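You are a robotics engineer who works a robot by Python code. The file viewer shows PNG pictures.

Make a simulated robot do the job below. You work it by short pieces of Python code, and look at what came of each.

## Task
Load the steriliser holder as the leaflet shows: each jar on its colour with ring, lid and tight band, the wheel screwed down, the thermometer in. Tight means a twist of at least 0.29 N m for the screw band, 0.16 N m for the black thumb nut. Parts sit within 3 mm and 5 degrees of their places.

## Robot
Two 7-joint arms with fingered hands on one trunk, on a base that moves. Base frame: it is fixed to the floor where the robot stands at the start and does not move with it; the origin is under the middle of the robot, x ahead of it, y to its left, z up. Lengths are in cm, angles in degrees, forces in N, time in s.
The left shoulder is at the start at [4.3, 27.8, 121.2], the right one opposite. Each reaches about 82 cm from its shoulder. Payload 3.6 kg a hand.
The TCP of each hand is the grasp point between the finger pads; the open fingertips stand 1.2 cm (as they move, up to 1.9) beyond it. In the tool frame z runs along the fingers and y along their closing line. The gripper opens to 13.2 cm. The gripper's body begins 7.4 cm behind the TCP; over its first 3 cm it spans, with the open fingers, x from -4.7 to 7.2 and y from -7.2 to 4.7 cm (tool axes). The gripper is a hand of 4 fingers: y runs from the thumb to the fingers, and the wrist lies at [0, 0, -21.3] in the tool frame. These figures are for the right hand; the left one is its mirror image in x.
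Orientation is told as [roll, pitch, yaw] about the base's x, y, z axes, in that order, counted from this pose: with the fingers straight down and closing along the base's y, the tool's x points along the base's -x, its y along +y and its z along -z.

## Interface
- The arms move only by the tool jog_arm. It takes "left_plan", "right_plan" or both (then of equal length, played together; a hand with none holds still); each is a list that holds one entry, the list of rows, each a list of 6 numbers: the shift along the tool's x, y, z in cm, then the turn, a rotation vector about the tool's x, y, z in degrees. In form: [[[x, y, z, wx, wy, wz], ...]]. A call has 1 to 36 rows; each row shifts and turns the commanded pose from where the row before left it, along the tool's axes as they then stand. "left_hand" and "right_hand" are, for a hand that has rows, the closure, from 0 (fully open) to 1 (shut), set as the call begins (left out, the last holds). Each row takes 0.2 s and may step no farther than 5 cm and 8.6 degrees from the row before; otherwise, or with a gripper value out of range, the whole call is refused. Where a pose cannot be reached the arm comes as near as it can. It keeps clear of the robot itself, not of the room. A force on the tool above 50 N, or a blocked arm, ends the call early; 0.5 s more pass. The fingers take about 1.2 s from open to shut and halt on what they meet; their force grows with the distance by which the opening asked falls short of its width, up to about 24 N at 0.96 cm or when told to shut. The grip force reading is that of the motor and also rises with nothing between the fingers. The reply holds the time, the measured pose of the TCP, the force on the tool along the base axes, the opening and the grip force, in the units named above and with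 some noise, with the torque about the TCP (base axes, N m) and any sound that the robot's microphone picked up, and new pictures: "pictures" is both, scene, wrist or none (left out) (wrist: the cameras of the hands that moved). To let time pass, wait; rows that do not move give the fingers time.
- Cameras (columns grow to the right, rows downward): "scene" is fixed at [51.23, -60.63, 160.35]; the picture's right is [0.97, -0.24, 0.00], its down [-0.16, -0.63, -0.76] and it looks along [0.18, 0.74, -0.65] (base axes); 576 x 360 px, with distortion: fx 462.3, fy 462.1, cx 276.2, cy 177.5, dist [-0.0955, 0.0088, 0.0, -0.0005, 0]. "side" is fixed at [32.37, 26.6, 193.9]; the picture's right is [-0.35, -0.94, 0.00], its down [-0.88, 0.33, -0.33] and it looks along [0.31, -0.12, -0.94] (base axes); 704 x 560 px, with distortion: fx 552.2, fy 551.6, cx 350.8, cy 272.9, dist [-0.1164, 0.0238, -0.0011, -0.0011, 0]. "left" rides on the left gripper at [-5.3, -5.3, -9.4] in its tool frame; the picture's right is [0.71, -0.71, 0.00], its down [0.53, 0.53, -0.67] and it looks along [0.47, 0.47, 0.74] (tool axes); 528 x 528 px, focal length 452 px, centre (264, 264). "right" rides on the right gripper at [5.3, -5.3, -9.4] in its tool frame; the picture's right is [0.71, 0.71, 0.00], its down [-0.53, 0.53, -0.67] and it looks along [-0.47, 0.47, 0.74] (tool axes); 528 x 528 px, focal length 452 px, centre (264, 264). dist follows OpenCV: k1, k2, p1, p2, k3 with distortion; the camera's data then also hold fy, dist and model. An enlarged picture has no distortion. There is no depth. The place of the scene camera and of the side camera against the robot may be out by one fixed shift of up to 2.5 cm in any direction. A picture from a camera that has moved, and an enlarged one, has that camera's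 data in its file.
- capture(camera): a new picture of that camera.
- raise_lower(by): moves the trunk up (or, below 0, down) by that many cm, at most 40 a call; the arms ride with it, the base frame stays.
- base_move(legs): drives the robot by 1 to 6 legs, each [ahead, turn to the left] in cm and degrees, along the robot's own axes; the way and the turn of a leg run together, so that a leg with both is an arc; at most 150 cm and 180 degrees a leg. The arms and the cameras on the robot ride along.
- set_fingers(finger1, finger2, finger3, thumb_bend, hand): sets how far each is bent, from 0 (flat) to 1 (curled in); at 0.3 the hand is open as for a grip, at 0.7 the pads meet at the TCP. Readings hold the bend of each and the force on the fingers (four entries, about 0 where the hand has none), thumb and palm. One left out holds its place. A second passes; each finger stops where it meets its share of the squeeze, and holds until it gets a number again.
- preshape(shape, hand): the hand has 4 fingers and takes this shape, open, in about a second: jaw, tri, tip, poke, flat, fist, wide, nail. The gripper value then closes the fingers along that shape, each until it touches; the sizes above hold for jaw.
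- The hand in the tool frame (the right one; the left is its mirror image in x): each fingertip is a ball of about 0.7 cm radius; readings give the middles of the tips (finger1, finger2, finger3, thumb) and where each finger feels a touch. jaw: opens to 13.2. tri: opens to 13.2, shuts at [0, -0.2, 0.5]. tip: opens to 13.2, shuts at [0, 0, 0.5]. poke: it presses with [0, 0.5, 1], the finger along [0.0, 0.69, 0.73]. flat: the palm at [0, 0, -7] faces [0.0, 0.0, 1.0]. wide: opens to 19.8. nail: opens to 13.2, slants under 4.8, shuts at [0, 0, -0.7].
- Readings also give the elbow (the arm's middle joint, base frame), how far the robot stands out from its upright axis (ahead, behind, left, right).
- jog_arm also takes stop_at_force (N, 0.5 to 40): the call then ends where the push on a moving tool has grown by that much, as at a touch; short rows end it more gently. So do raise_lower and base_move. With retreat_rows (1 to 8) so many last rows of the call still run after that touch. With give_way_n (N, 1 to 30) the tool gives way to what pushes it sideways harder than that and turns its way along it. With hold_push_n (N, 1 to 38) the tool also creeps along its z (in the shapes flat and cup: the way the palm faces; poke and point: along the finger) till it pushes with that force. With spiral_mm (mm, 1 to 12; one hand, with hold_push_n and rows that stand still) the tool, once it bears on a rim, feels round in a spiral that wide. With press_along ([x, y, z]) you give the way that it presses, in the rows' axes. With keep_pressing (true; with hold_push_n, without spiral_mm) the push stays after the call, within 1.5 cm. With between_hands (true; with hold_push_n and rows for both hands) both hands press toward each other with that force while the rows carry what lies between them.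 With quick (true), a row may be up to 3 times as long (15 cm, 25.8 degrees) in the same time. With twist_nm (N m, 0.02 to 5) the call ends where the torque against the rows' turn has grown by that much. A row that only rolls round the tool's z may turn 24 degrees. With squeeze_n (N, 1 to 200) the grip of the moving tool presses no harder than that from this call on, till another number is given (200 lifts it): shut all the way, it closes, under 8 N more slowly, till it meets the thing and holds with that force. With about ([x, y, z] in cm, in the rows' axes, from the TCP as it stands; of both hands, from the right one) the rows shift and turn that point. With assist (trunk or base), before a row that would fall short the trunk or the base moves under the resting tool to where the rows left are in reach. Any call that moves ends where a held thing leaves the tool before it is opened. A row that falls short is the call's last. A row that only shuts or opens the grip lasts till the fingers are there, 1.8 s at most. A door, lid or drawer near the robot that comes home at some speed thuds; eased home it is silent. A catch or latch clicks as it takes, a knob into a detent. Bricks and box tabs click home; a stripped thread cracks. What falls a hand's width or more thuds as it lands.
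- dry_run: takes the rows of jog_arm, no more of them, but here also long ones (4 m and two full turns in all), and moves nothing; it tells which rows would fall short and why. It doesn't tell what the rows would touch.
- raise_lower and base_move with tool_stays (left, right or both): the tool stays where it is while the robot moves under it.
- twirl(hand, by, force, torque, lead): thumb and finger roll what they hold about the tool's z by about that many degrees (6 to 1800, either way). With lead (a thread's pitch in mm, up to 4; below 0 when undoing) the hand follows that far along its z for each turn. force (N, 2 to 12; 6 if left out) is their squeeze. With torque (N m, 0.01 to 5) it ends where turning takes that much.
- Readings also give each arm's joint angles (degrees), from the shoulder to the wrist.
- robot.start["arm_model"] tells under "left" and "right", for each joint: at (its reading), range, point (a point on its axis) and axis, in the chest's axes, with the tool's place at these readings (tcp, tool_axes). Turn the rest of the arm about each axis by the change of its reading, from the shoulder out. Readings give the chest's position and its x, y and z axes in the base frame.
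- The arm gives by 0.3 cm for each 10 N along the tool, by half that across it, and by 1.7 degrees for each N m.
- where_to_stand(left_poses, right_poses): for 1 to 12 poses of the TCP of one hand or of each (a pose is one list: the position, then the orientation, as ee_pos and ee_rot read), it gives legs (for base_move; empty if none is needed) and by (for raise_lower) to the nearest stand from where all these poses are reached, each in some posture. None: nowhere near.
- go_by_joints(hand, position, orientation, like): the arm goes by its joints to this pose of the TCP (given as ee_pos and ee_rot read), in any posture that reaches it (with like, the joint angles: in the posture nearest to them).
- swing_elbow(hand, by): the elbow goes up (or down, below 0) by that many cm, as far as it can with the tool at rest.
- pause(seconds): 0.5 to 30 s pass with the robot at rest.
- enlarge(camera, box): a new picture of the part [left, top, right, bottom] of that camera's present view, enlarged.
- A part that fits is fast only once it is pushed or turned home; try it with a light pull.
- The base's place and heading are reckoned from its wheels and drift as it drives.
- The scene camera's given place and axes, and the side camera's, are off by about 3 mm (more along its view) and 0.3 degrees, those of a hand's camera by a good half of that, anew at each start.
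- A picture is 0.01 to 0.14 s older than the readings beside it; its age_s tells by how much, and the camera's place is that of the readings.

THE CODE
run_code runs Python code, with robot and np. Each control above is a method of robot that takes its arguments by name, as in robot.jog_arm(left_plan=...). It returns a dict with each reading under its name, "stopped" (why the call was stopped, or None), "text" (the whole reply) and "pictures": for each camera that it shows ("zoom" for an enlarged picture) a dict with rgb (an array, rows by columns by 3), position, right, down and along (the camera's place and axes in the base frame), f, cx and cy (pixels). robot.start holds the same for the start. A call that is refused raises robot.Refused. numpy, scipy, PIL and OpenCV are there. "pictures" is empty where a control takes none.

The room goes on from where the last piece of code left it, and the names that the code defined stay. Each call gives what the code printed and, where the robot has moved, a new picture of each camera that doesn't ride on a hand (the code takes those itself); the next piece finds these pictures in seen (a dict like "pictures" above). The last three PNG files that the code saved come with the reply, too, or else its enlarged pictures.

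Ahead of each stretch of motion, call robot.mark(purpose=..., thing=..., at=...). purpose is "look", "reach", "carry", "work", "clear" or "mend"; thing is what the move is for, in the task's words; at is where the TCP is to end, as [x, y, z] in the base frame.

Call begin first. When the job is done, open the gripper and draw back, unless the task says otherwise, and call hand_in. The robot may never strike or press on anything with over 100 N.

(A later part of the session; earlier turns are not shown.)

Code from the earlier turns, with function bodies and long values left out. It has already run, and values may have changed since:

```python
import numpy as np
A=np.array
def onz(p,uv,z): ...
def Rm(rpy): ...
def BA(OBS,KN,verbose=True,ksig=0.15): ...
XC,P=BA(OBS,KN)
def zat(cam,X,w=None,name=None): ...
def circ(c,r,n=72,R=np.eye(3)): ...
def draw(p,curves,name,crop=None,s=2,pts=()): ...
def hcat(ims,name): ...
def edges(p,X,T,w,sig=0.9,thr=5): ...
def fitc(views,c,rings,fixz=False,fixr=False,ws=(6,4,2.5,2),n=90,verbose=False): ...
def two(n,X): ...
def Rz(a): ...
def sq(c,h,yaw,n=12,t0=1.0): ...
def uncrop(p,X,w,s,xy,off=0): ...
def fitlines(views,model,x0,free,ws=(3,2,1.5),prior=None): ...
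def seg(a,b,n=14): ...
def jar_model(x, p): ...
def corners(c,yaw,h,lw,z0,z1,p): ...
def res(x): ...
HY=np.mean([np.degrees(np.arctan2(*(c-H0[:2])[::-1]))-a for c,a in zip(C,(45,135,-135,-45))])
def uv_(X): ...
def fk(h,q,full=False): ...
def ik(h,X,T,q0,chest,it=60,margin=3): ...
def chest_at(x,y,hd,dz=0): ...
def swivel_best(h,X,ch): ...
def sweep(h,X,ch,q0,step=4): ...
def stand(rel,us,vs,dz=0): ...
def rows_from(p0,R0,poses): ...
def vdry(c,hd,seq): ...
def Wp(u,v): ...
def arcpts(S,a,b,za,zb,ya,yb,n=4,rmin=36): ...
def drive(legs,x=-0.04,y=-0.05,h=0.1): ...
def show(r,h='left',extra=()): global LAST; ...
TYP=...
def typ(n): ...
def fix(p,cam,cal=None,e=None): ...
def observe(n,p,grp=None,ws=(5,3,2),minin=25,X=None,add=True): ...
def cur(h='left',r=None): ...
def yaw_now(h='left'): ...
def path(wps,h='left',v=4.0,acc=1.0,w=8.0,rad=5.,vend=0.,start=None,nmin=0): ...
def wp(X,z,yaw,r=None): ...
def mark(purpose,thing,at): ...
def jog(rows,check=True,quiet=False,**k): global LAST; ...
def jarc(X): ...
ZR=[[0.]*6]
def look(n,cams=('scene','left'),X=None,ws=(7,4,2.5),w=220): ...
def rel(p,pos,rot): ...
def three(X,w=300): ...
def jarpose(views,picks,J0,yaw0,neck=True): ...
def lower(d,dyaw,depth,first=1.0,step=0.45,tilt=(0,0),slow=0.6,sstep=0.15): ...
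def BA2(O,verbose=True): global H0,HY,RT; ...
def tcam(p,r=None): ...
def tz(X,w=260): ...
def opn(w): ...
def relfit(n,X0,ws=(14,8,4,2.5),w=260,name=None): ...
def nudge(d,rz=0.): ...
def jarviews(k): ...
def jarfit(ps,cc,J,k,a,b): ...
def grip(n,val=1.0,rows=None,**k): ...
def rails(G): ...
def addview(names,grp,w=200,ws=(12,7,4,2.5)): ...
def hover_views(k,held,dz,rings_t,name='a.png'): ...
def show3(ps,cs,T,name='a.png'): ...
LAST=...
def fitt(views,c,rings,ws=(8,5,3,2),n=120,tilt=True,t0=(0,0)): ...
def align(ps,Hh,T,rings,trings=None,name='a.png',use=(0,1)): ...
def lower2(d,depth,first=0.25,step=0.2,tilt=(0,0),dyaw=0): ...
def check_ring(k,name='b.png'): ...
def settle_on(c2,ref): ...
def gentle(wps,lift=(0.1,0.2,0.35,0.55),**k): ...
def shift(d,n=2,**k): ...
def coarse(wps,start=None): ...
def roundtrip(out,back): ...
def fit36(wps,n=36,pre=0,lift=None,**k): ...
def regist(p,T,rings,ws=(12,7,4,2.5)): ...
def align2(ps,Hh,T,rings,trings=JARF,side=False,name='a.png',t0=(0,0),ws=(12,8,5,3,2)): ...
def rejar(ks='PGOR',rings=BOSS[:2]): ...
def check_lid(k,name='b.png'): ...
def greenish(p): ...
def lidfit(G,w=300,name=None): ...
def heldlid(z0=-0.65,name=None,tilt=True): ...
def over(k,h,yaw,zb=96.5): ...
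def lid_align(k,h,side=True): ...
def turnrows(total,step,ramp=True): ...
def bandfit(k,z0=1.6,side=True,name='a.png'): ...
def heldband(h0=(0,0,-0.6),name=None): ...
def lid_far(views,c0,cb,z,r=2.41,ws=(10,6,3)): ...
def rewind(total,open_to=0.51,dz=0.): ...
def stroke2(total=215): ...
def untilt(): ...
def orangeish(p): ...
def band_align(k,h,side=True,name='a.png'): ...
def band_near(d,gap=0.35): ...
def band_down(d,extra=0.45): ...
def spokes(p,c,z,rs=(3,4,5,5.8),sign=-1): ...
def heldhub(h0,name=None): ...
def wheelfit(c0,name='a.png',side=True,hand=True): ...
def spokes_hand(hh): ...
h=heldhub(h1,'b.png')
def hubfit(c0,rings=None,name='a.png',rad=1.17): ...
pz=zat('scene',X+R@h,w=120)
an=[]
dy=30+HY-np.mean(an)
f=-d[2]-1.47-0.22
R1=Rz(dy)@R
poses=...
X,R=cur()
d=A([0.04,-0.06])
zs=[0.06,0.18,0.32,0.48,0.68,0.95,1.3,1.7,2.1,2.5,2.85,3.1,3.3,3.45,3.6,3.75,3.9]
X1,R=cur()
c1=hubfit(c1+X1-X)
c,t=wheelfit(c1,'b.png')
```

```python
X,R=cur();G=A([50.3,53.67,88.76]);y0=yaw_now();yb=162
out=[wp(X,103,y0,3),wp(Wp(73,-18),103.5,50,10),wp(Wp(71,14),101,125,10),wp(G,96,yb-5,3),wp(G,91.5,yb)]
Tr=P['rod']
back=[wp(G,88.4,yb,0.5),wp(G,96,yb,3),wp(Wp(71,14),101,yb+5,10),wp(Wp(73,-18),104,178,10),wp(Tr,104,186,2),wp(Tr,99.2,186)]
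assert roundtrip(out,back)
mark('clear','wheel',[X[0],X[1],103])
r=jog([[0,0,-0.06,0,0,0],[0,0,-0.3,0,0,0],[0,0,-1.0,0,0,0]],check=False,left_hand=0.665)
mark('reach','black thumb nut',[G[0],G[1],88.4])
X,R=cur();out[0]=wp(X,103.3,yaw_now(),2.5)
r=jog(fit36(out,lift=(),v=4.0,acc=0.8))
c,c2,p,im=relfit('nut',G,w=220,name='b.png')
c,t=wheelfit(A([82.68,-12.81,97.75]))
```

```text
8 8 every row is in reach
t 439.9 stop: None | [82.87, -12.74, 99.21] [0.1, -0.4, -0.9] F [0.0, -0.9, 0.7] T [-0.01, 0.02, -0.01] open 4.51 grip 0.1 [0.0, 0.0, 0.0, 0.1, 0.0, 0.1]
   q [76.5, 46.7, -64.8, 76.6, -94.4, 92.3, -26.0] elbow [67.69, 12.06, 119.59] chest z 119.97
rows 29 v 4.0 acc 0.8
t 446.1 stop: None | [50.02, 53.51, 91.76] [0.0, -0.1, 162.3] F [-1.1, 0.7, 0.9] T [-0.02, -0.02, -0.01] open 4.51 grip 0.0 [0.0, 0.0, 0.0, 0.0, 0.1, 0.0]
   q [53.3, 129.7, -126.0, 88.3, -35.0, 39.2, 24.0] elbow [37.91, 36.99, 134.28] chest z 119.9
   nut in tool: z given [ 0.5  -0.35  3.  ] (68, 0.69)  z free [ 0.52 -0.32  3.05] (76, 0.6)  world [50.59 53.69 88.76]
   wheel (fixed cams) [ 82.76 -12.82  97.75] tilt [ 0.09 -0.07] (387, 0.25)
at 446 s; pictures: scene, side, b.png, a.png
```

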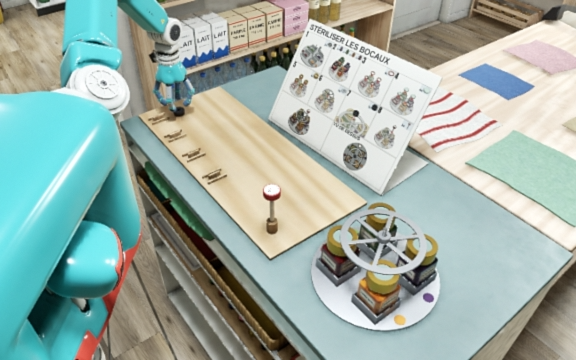

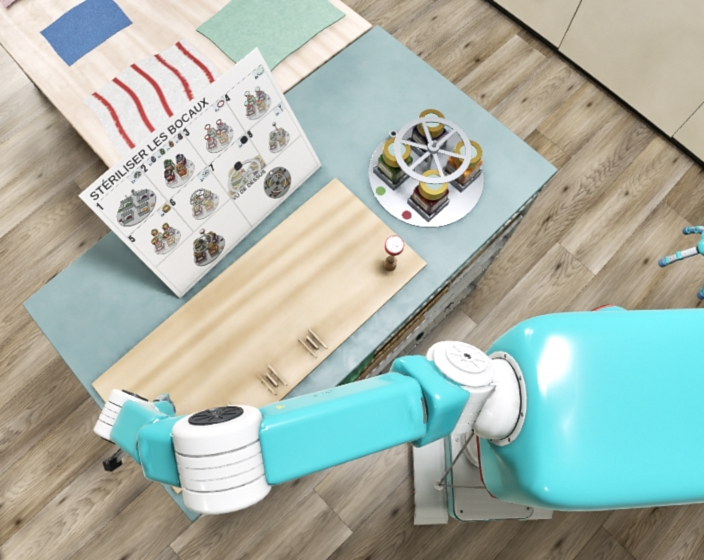

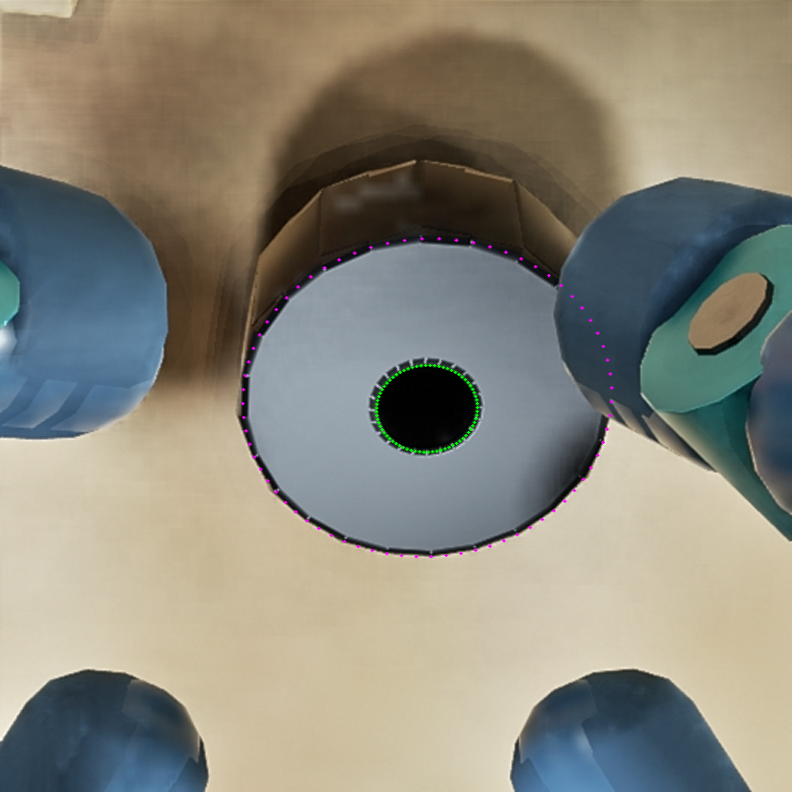

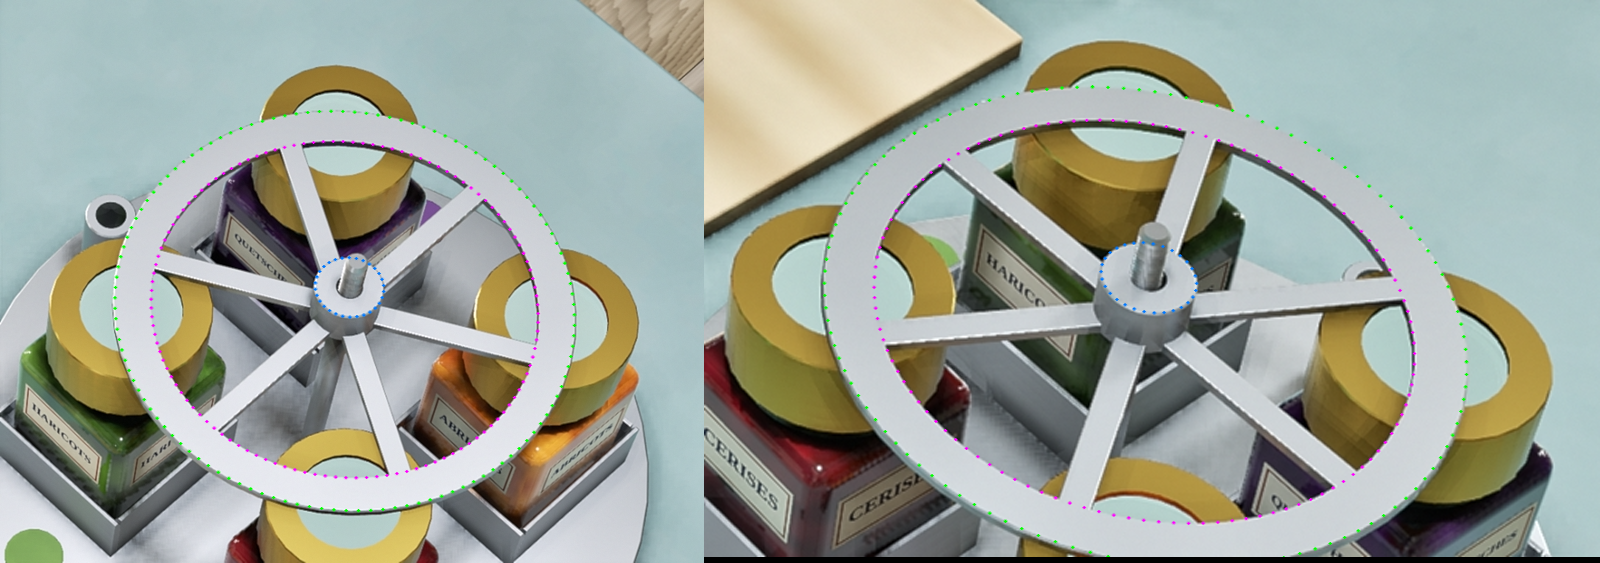

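```python
X,R=cur();d=(c+c2)/2-X;d[:2]*=0.85;print(d)
r=jog(lower(d,0,-d[2]+0.25,first=1.3,step=0.5,slow=0.6,sstep=0.2),stop_at_force=3)
TYP['nut']=[(0,0.47),(0,1.62,'far')]
def heldnut(h0,name=None):
    X,R=cur();p=tz(X+R@A(h0),240);best=None
    for dz in (0,-0.15,0.15):
      for ws in ((6,4,3,2),(16,10,6,3,2)):
        c,_,q=fitc([p],X+R@(A(h0)+[0,0,dz]),TYP['nut'],fixr=True,ws=ws,n=120)
        if best is None or q[0]>best[1][0]: best=(c,q)
    c,q=best;print('   nut in tool',(R.T@(c-X)).round(3).tolist(),q,LAST['clock'])
    draw(p,[circ(c,g[1]) for g in TYP['nut']]+[circ(c-[0,0,1.85],1.64)],name,None,1.5);return R.T@(c-X)
h=heldnut([0,0,-0.3],'a.png')
```

```text
[ 14.17 -28.12   1.47]
Traceback (most recent call last):
  File "code150", line 2, in <module>
    r=jog(lower(d,0,-d[2]+0.25,first=1.3,step=0.5,slow=0.6,sstep=0.2),stop_at_force=3)
  File "code27", line 66, in jog
    r=robot.jog_arm(left_plan=[rows],**k);LAST=r
Refused: row 1 steps farther than a row can; nothing moved
at 446 s; pictures: scene, side
```

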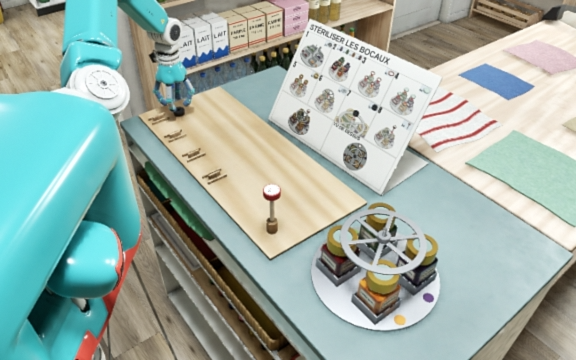

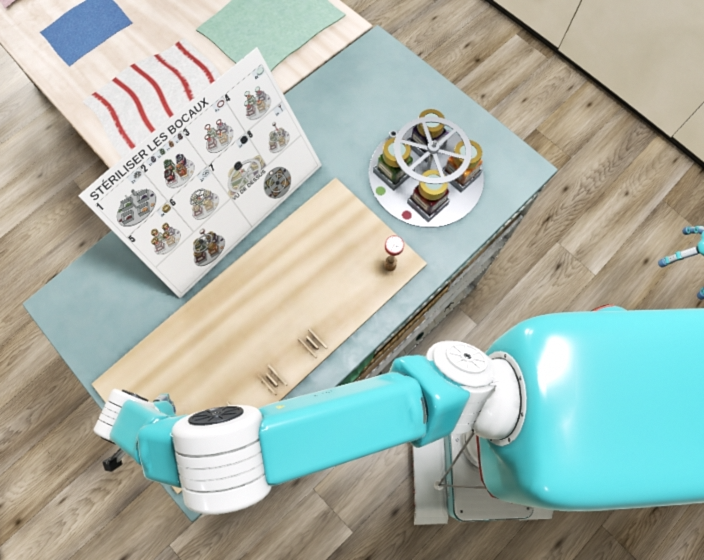

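```python
X,R=cur();d=c2-X;d[:2]*=0.85;print(d);assert np.hypot(*d[:2])<0.8 and -3.3<d[2]<-2.7
r=jog(lower(d,0,-d[2]+0.2,first=1.3,step=0.5,slow=0.6,sstep=0.2),stop_at_force=3)
TYP['nut']=[(0,0.47),(0,1.62,'far')]
def heldnut(h0,name=None):
    X,R=cur();p=tz(X+R@A(h0),240);best=None
    for dz in (0,-0.15,0.15):
      for ws in ((6,4,3,2),(16,10,6,3,2)):
        c,_,q=fitc([p],X+R@(A(h0)+[0,0,dz]),TYP['nut'],fixr=True,ws=ws,n=120)
        if best is None or q[0]>best[1][0]: best=(c,q)
    c,q=best;print('   nut in tool',(R.T@(c-X)).round(3).tolist(),q,LAST['clock'])
    draw(p,[circ(c,g[1]) for g in TYP['nut']]+[circ(c-[0,0,1.85],1.64)],name,None,1.5);return R.T@(c-X)
h=heldnut([0,0,-0.3],'a.png')
```

```text
[ 0.5   0.13 -3.05]
t 448.5 stop: None | [50.29, 53.61, 88.53] [0.0, -0.1, 162.2] F [0.0, 0.3, -1.0] T [0.02, 0.0, -0.02] open 4.51 grip 0.1 [0.1, 0.1, 0.0, 0.0, 0.0, 0.0]
   q [50.4, 122.5, -130.2, 85.6, -23.4, 33.9, 16.3] elbow [40.78, 37.7, 132.39] chest z 120.06
   nut in tool [0.19, -0.018, -0.211] (122, 0.52) 448.5
at 449 s; pictures: scene, side, a.png
```

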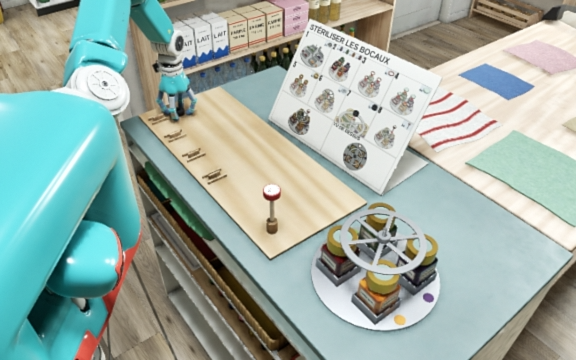

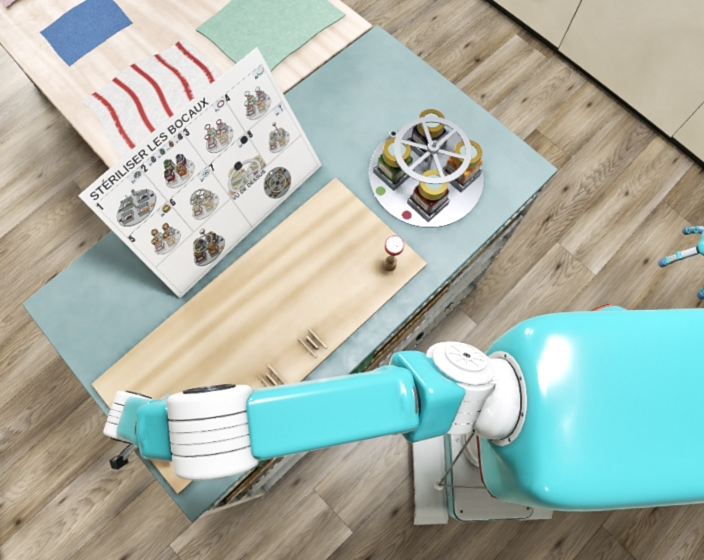

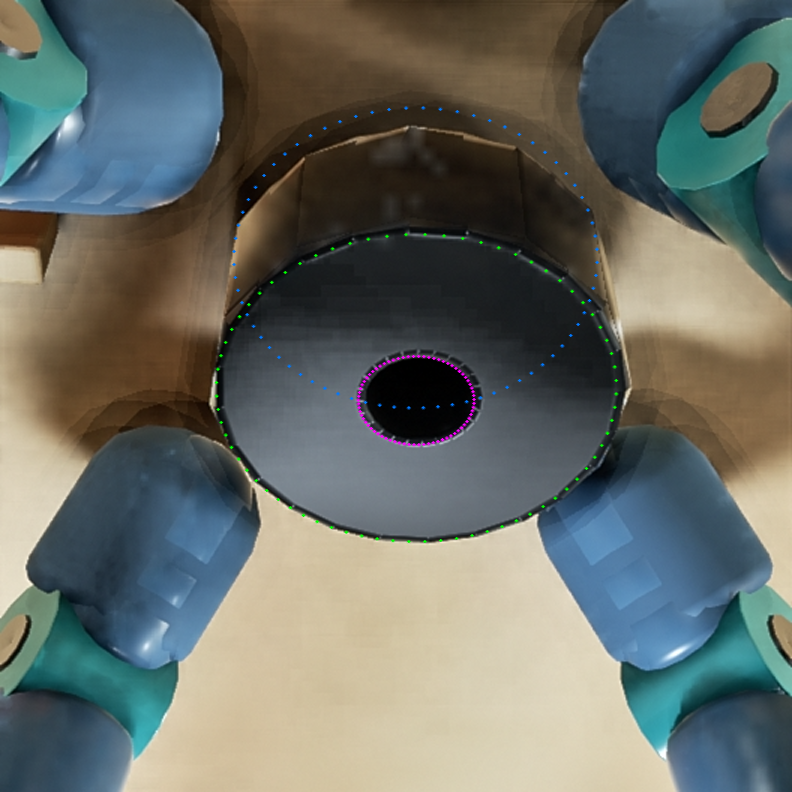

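```python
r=grip(12,rows=[[0.18,-0.02,0,0,0,0]]+ZR*2)
h=heldnut([0,0,-0.25],'a.png')
```

```text
t 449.6 stop: None | [50.55, 53.58, 88.56] [0.0, -0.1, 162.2] F [1.1, -0.6, 0.3] T [0.0, 0.01, 0.02] open 3.04 grip 8.9 [0.5, 0.2, 1.2, 0.0, 0.3, 0.0]
   q [50.1, 122.5, -129.5, 85.7, -23.9, 34.0, 17.0] elbow [41.22, 37.63, 132.33] chest z 120.06
   left_mean force [0.2, 0.28, 0.63]
   left_touch [[-1.81, 0.27, 0.51], None, [1.51, -0.07, 0.55], None]
   right_mean force [0.02, 0.02, -0.06]
   tips [[-2.49, -0.12, 0.49], [-0.03, 2.38, 0.61], [2.11, 0.08, 0.59], [0.05, -2.25, 0.64]] centre [-0.19  0.06]
   nut in tool [0.019, 0.076, -0.104] (117, 0.63) 449.6
at 450 s; pictures: scene, side, a.png
```

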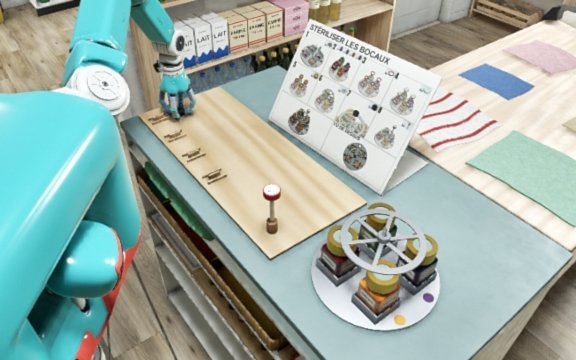

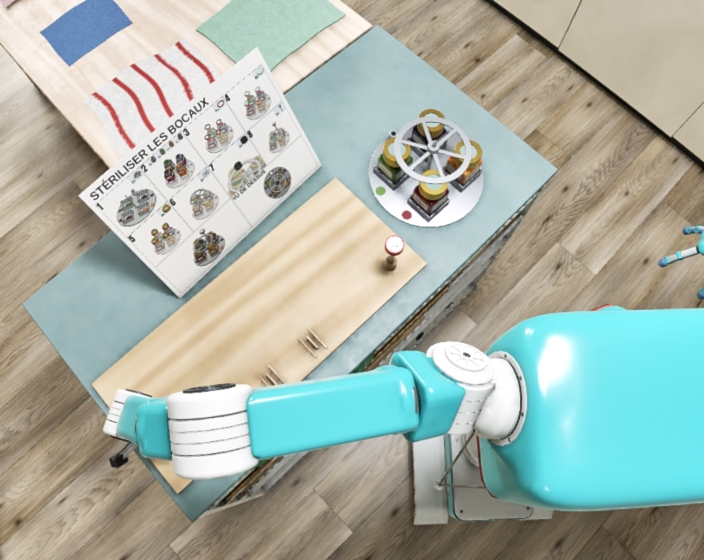

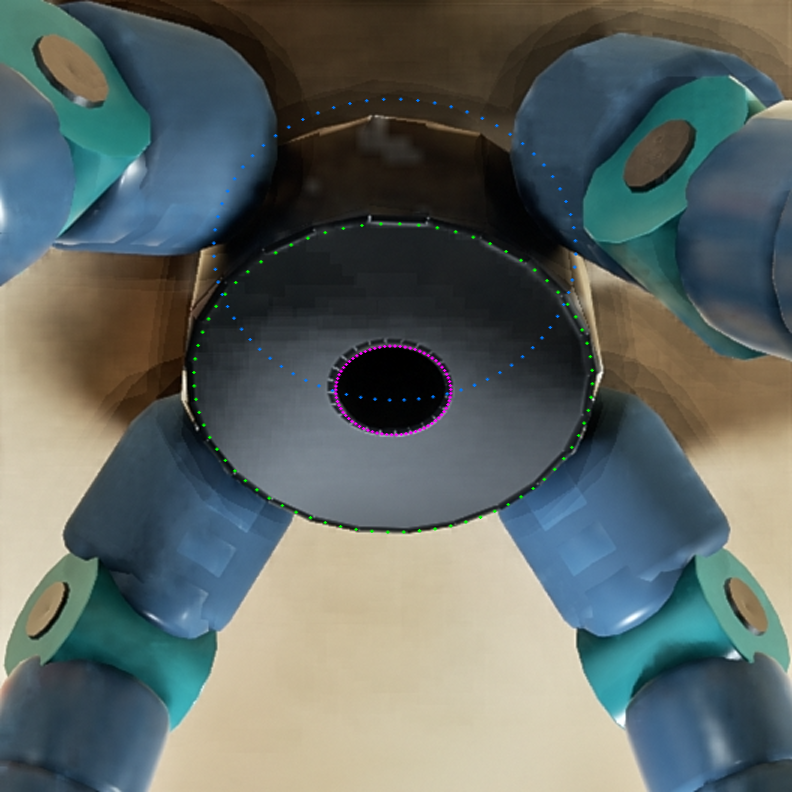

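```python
r=jog(ZR*3,check=False)
print(r['left_fingertips'])
h=heldnut([0,0,-0.2],'a.png')
```

```text
t 450.7 stop: None | [50.54, 53.59, 88.51] [0.0, -0.1, 162.2] F [-1.2, 0.0, 0.8] T [-0.05, -0.01, 0.05] open 2.92 grip 10.4 [7.9, 8.7, 7.2, 0.1, 9.4, 0.0]
   q [50.2, 122.5, -129.6, 85.7, -23.9, 34.0, 16.9] elbow [41.22, 37.63, 132.33] chest z 120.06
   left_mean force [-0.07, 0.05, 0.05]
   left_touch [[-1.83, 0.08, 0.54], [0.05, 1.71, 0.52], [1.59, -0.09, 0.34], [-0.1, -1.52, 0.57]]
   right_mean force [0.02, 0.39, 0.35]
[[-2.11, -0.05, 0.48], [-0.05, 2.08, 0.45], [2.04, 0.01, 0.4], [0.03, -1.93, 0.49]]
   nut in tool [-0.052, 0.052, -0.267] (110, 0.49) 450.7
at 451 s; pictures: scene, side, a.png
```

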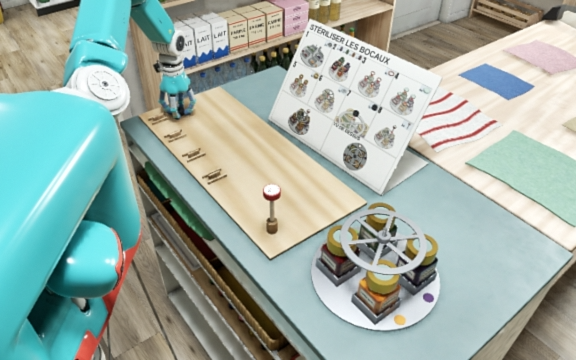

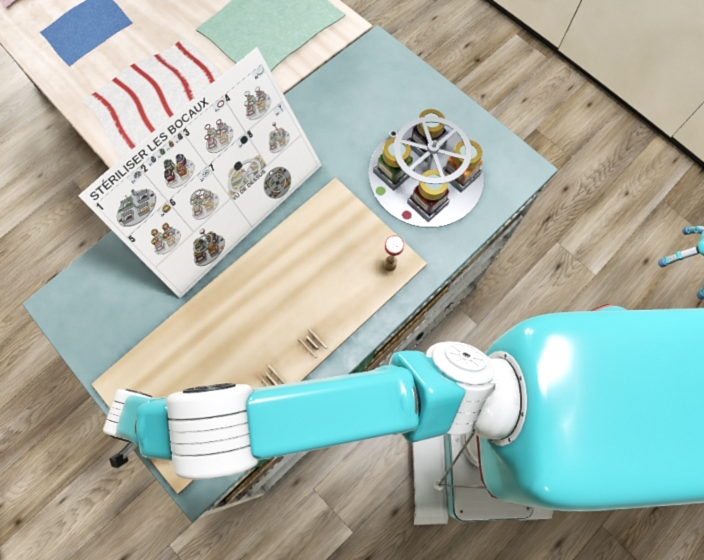

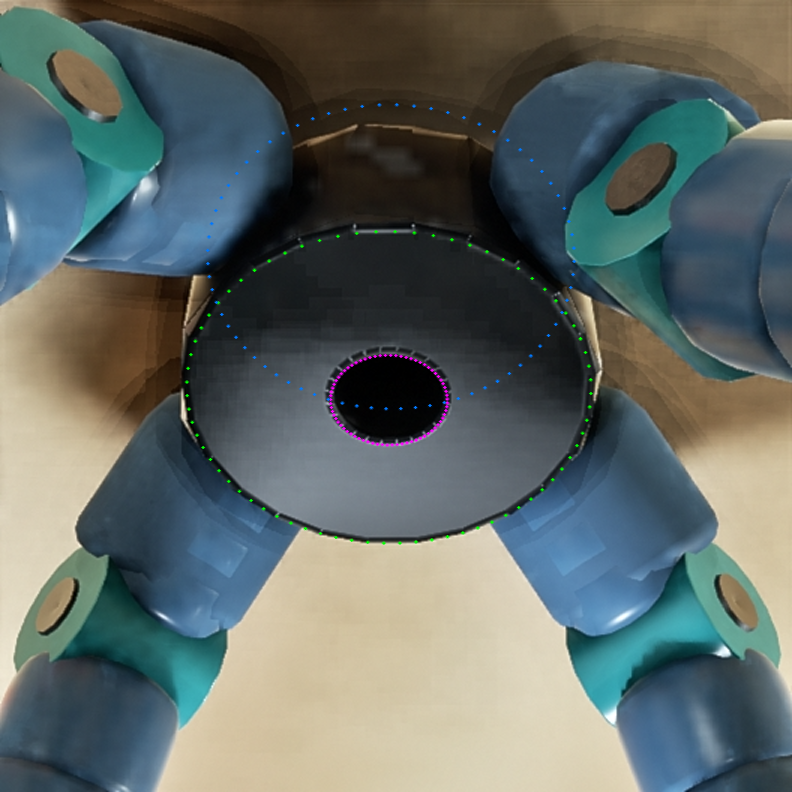

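```python
X,R=cur();yr=186
T=P['rod']-Rm([0,0,yr])@[h[0],h[1],0]
mark('carry','black thumb nut',[T[0],T[1],101.0])
r=jog([[0,0,-z,0,0,0] for z in (0.15,0.35,0.6,0.9)],check=False)
h1=heldnut(h);assert abs(h1[2]-h[2])<0.25 and r['left_opening']>2.6
X,R=cur()
wps=[wp(X,96,yb,3),wp(Wp(71,14),101,yb+5,10),wp(Wp(73,-18),104,178,10),wp(T,104,yr,2),wp(T,102.5,yr)]
r=jog(fit36(wps,lift=(),v=3.8,acc=0.7))
h=heldnut(h1,'b.png')
X,R=cur();c1=hubfit(X+R@h,TYP['nut'])
```

```text
t 452.0 stop: None | [50.5, 53.51, 90.53] [0.0, -0.1, 162.2] F [0.2, -0.4, -1.4] T [-0.03, 0.02, 0.01] open 2.92 grip 12.1 [9.5, 10.4, 8.6, 0.0, 11.3, 0.0]
   q [47.7, 125.7, -124.6, 87.0, -27.6, 36.5, 19.7] elbow [39.83, 37.16, 133.7] chest z 120.06
   left_touch [[-1.69, 0.08, 0.46], [0.05, 1.64, 0.45], [1.63, -0.09, 0.35], [-0.11, -1.63, 0.41]]
   nut in tool [-0.058, -0.002, -0.293] (116, 0.55) 452.0
rows 28 v 3.8 acc 0.7
t 458.2 stop: None | [82.74, -12.71, 102.07] [0.0, -0.3, -173.9] F [0.7, -0.7, 0.1] T [0.0, -0.01, -0.02] open 2.86 grip 12.3 [10.0, 10.4, 9.2, 0.0, 11.0, 0.0]
   q [73.9, 44.9, -53.9, 76.2, -99.0, 100.9, 159.9] elbow [67.7, 11.85, 118.56] chest z 119.85
   left_touch [[-1.7, 0.1, 0.47], [0.11, 1.67, 0.45], [1.55, -0.13, 0.52], [-0.03, -1.6, 0.49]]
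   nut in tool [0.081, 0.121, -0.132] (104, 0.59) 458.2
   top centre [ 82.78 -12.7  102.21] (164, 0.59) -> to rod [-0.1  -0.11 -2.74]
at 458 s; pictures: scene, side, b.png, a.png
```

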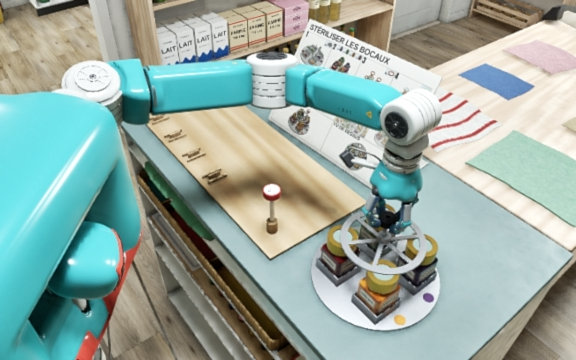

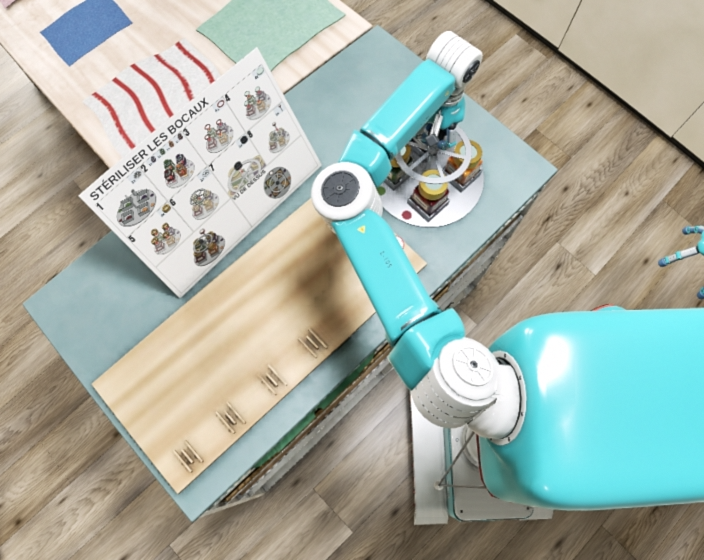

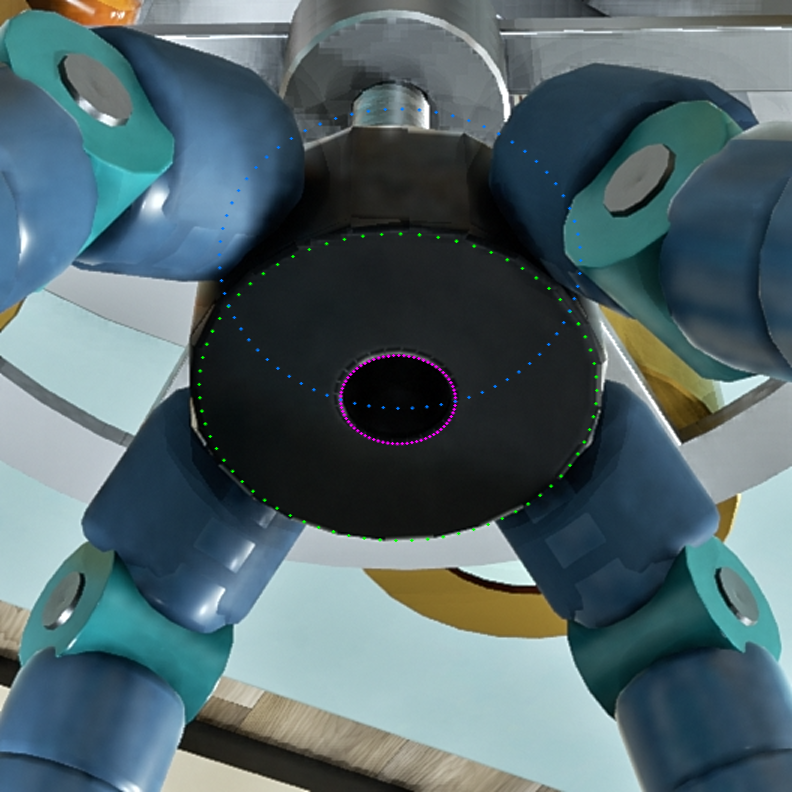

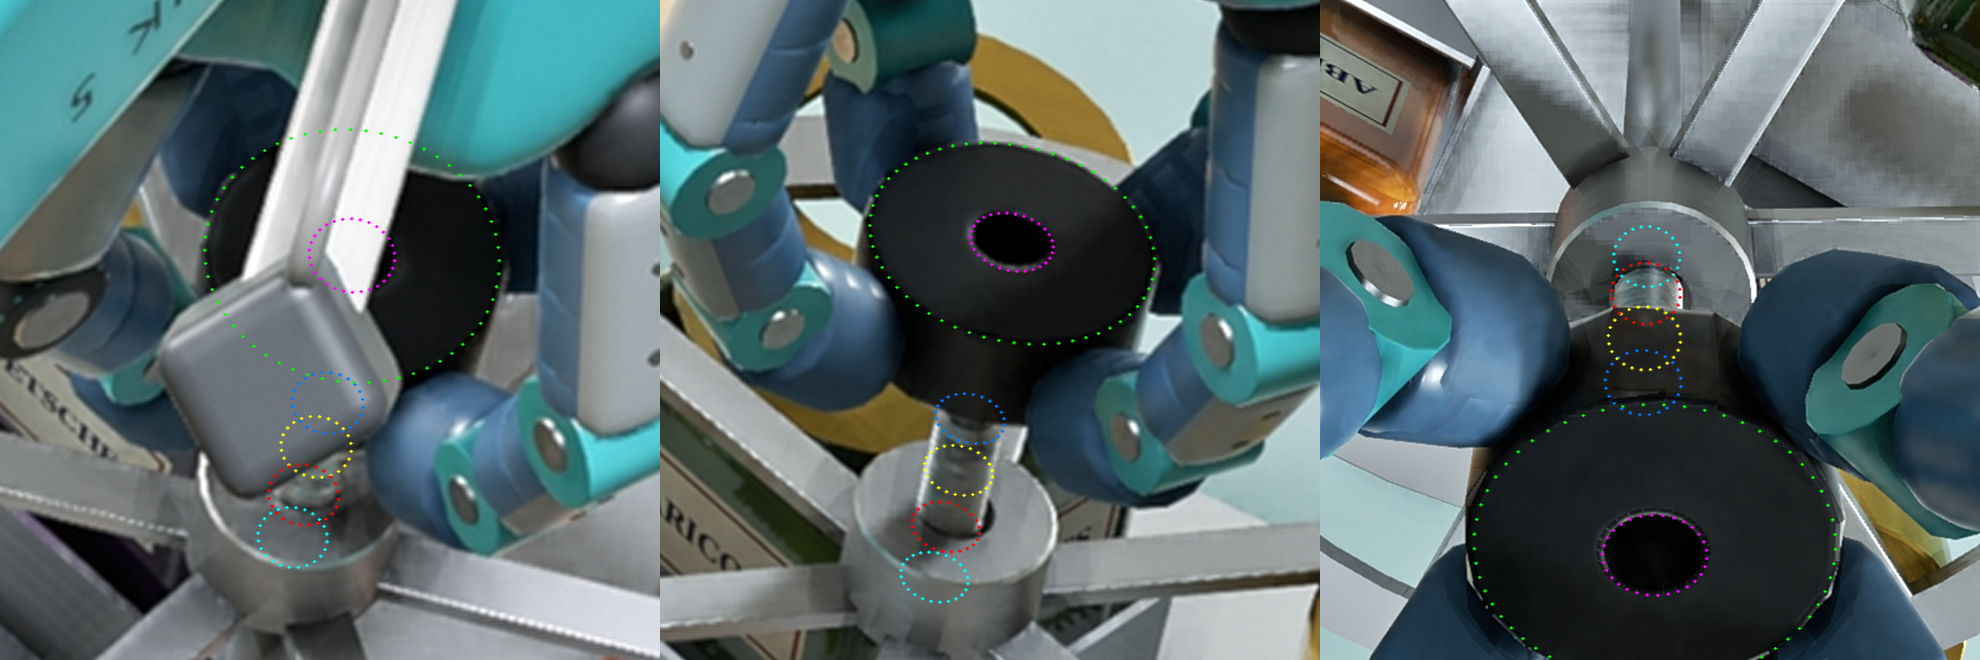

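```python
X,R=cur();d=A([-0.08,-0.09]);f=0.6
poses=[(X+[d[0]*.6,d[1]*.6,-f*0.25],R),(X+[d[0],d[1],-f*0.6],R),(X+[d[0],d[1],-f*0.87],R),(X+[d[0],d[1],-f],R)]
r=jog(rows_from(X,R,poses),check=False)
TYP['nut']=[(0,0.5),(0,1.66,'far')]
h=heldnut([0,0.03,-0.27],'b.png')
c1=hubfit(c1+[d[0],d[1],-f],TYP['nut'])
```

```text
t 459.5 stop: None | [82.73, -12.63, 101.55] [0.0, -0.3, -173.9] F [-0.3, 0.2, -0.6] T [0.03, -0.02, -0.02] open 2.9 grip 11.8 [9.4, 12.1, 9.4, 0.0, 12.8, 0.0]
   q [73.5, 44.7, -54.2, 76.3, -99.3, 100.4, 160.0] elbow [67.46, 11.97, 118.3] chest z 119.85
   left_touch [[-1.64, 0.09, 0.4], [0.05, 1.69, 0.51], [1.53, -0.03, 0.56], [-0.08, -1.56, 0.49]]
   nut in tool [-0.012, 0.044, -0.217] (107, 0.45) 459.5
   top centre [ 82.71 -12.75 101.61] (172, 0.66) -> to rod [-0.03 -0.06 -2.14]
at 460 s; pictures: scene, side, b.png, a.png
```

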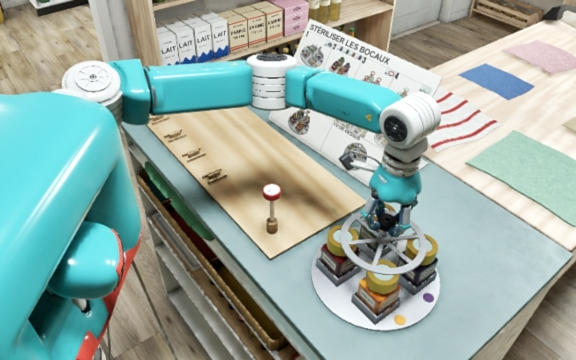

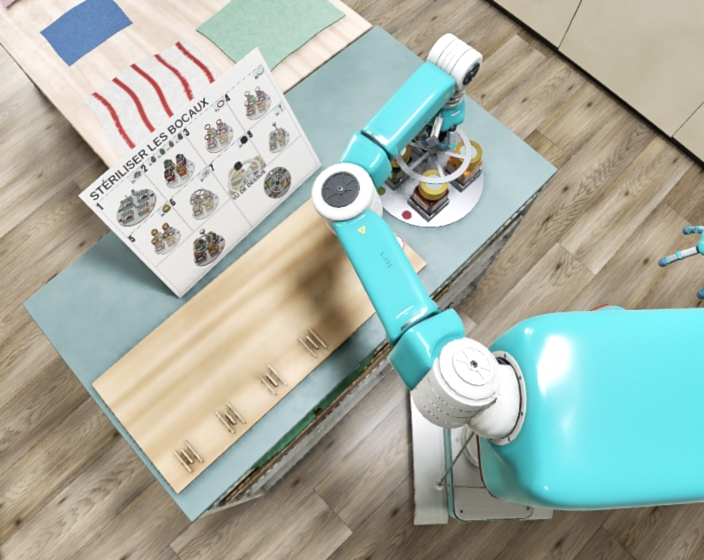

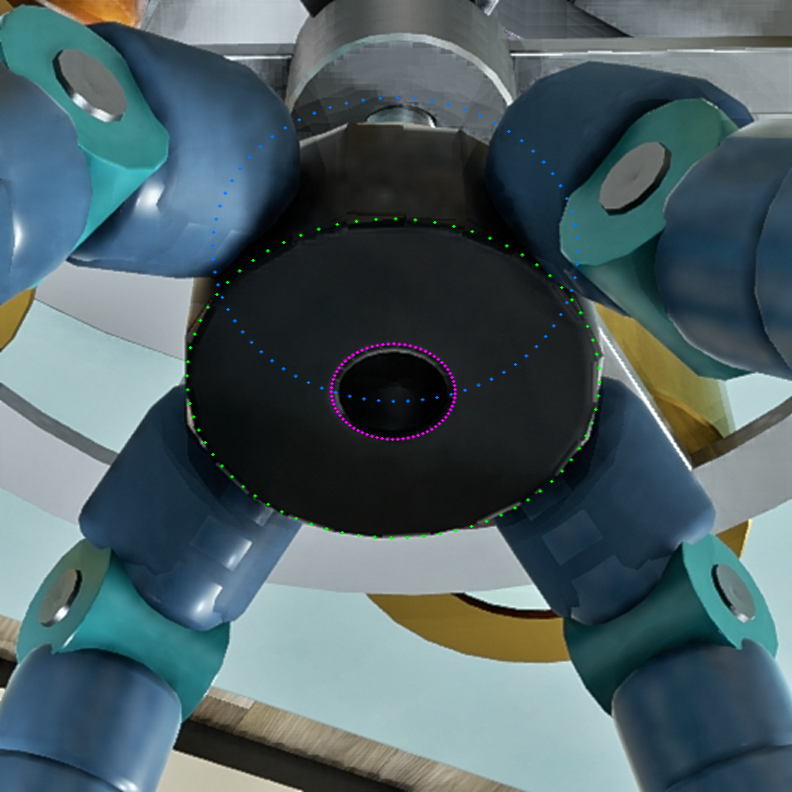

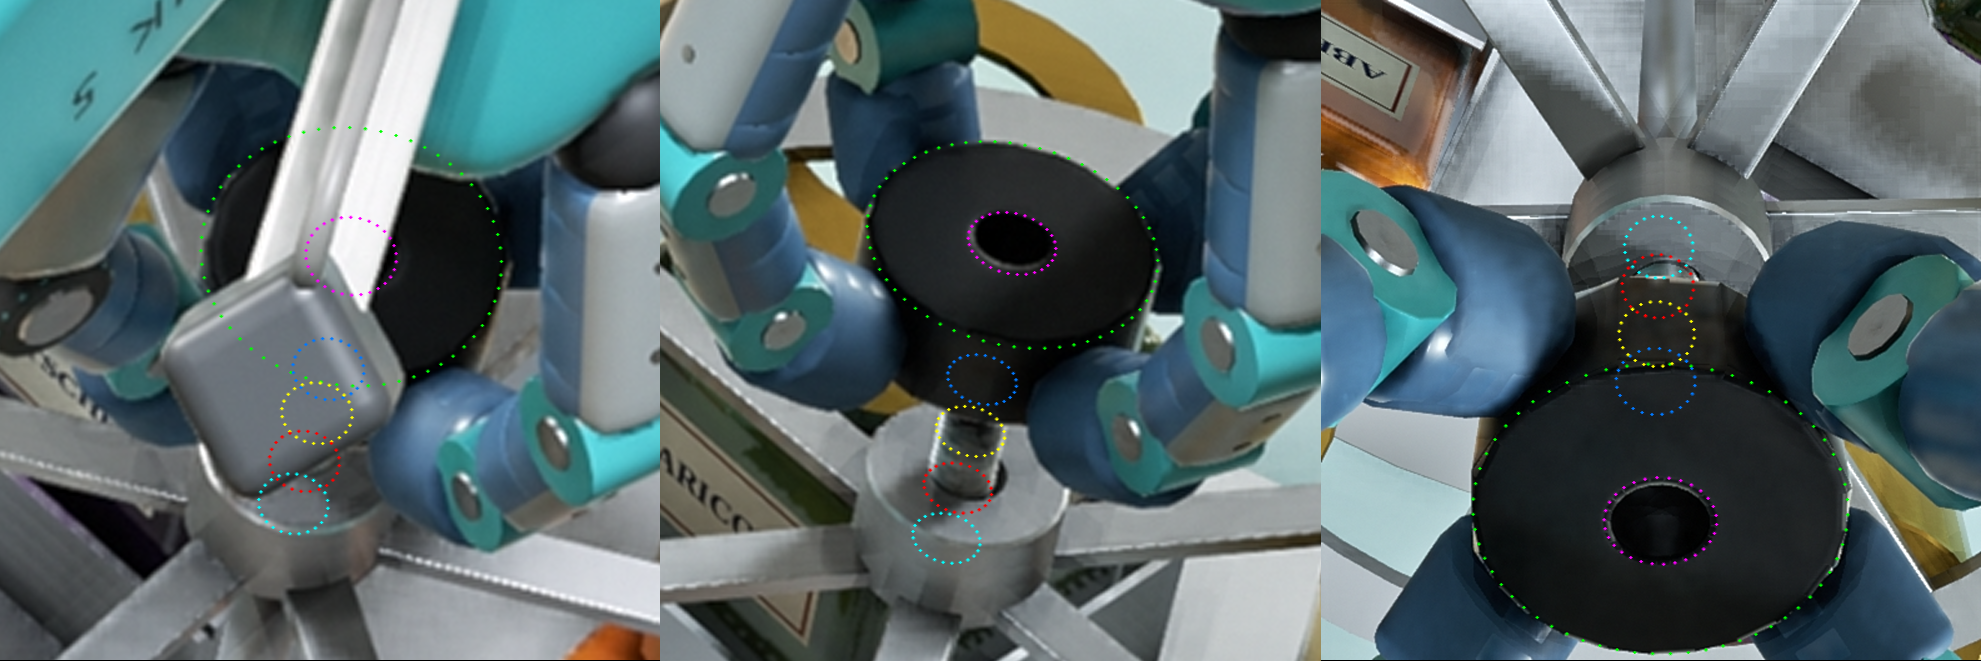

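```python
X,R=cur()
zs=list(np.arange(0.08,0.7,0.1))+list(np.arange(0.85,2.1,0.15))
r=jog(rows_from(X,R,[(X+[0,-0.01,-z],R) for z in zs]),stop_at_force=2.5)
X1,R=cur();h=heldnut(h,'b.png');c1=hubfit(c1+X1-X,TYP['nut'])
```

```text
t 463.0 stop: stopped in row 15 (left hand): the force on the tool changed by as much as was asked; the commanded pose now lies on the row's line, as far along as the tool got | [82.82, -12.7, 100.09] [0.0, -0.3, -173.9] F [0.8, 1.6, 1.1] T [0.05, -0.01, 0.02] open 2.87 grip 12.2 [8.5, 11.9, 9.5, 0.0, 12.7, 0.0]
   q [72.3, 44.4, -54.8, 76.3, -100.2, 98.9, 159.8] elbow [67.65, 11.75, 117.53] chest z 119.85
   left_touch [[-1.69, 0.08, 0.42], [0.04, 1.64, 0.48], [1.53, -0.1, 0.49], [-0.11, -1.59, 0.59]]
   nut in tool [0.204, 0.292, 0.114] (95, 0.6) 463.0
   top centre [ 82.71 -12.78 100.18] (154, 0.57) -> to rod [-0.03 -0.04 -0.71]
at 463 s; pictures: scene, side, b.png, a.png
```

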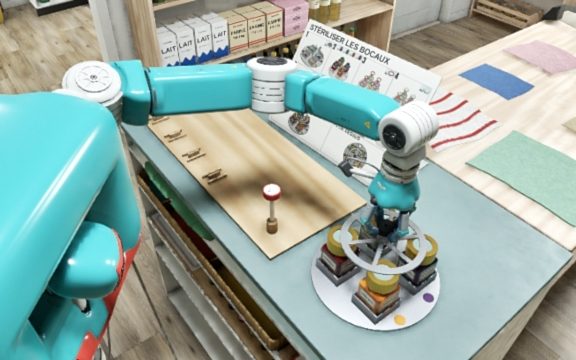

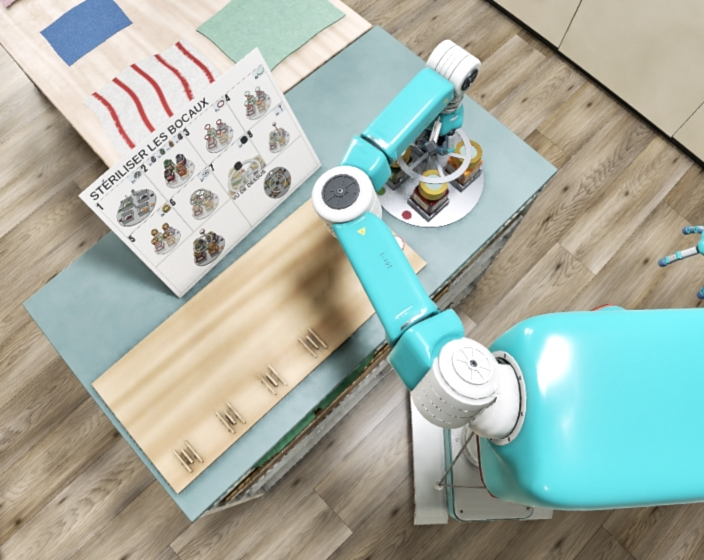

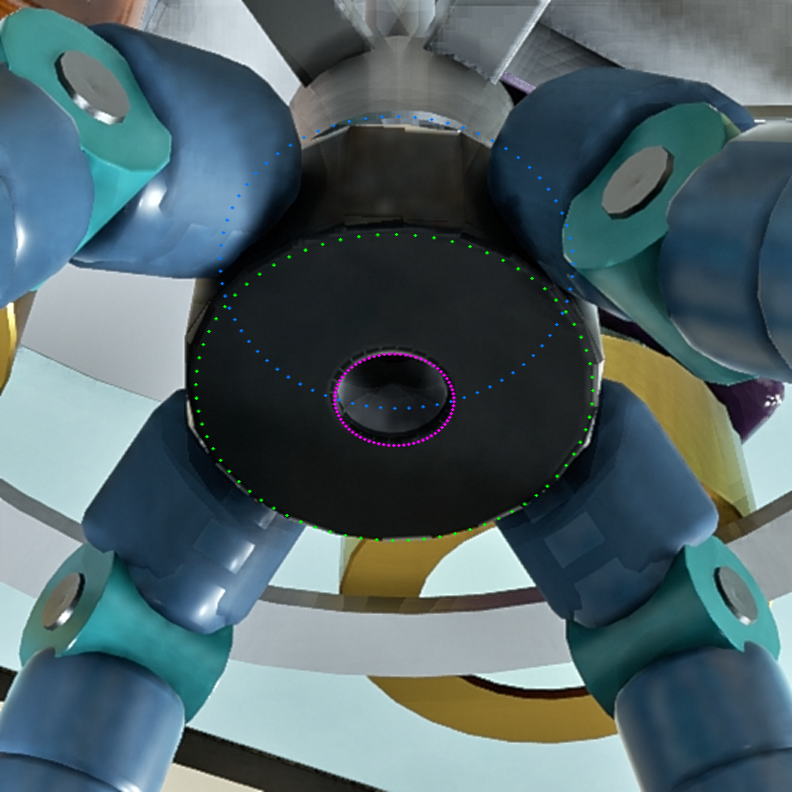

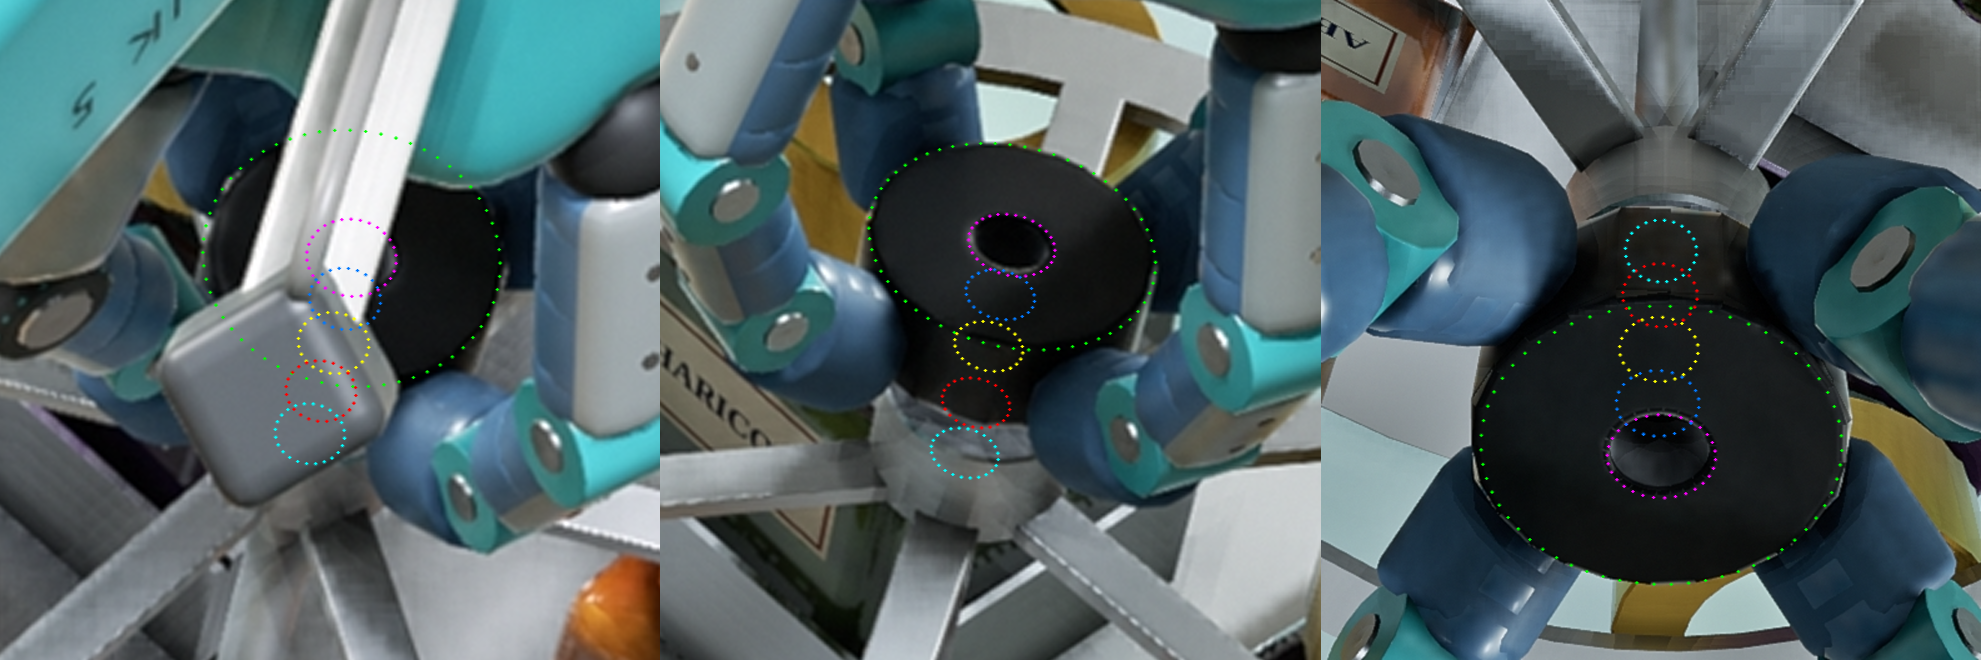

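```python
X,R=cur();NZ=[c1[2]]
mark('work','black thumb nut',[X[0],X[1],99.5])
r=jog(turnrows(325,20),hold_push_n=3,twist_nm=0.14)
def nutz(z0,name='a.png'):
    c0=A([*P['rod'][:2],z0]);ps=[zat('side',c0),zat('scene',c0)];best=None
    for dz in (0,-0.1,0.1):
        c,_,q=fitc(ps,c0+[0,0,dz],[(0,0.48),(0,1.63,'far')],fixr=True,ws=(6,4,3,2),n=120)
        if best is None or q[0]>best[1][0]: best=(c,q)
    c,q=best;print('   nut top',c,q)
    cs=[circ(c,0.48,30),circ(c,1.63),circ(A([82.74,-12.82,97.75]),1.17)]
    hcat([draw(ps[0],cs,None,(c-[0,0,1.2],110),3),draw(ps[1],cs,None,(c-[0,0,1.2],128),2.58)],name);return c
c1=nutz(100.05);NZ.append(c1[2])
```

```text
t 467.1 stop: None | [82.77, -12.72, 99.92] [-0.2, -0.1, -139.1] F [0.9, 0.8, 1.8] T [0.02, 0.02, 0.06] open 2.99 grip 12.0 [8.8, 12.1, 9.6, 0.0, 11.9, 0.0]
   q [77.9, 47.3, -65.9, 76.4, -92.6, 92.4, -164.4] elbow [67.54, 11.88, 120.22] chest z 119.85
   left_touch [[-1.68, 0.1, 0.37], [0.08, 1.6, 0.41], [1.5, -0.12, 0.49], [-0.1, -1.59, 0.42]]
   nut top [ 82.66 -12.78 100.18] (124, 0.75)
at 467 s; pictures: scene, side, a.png
```

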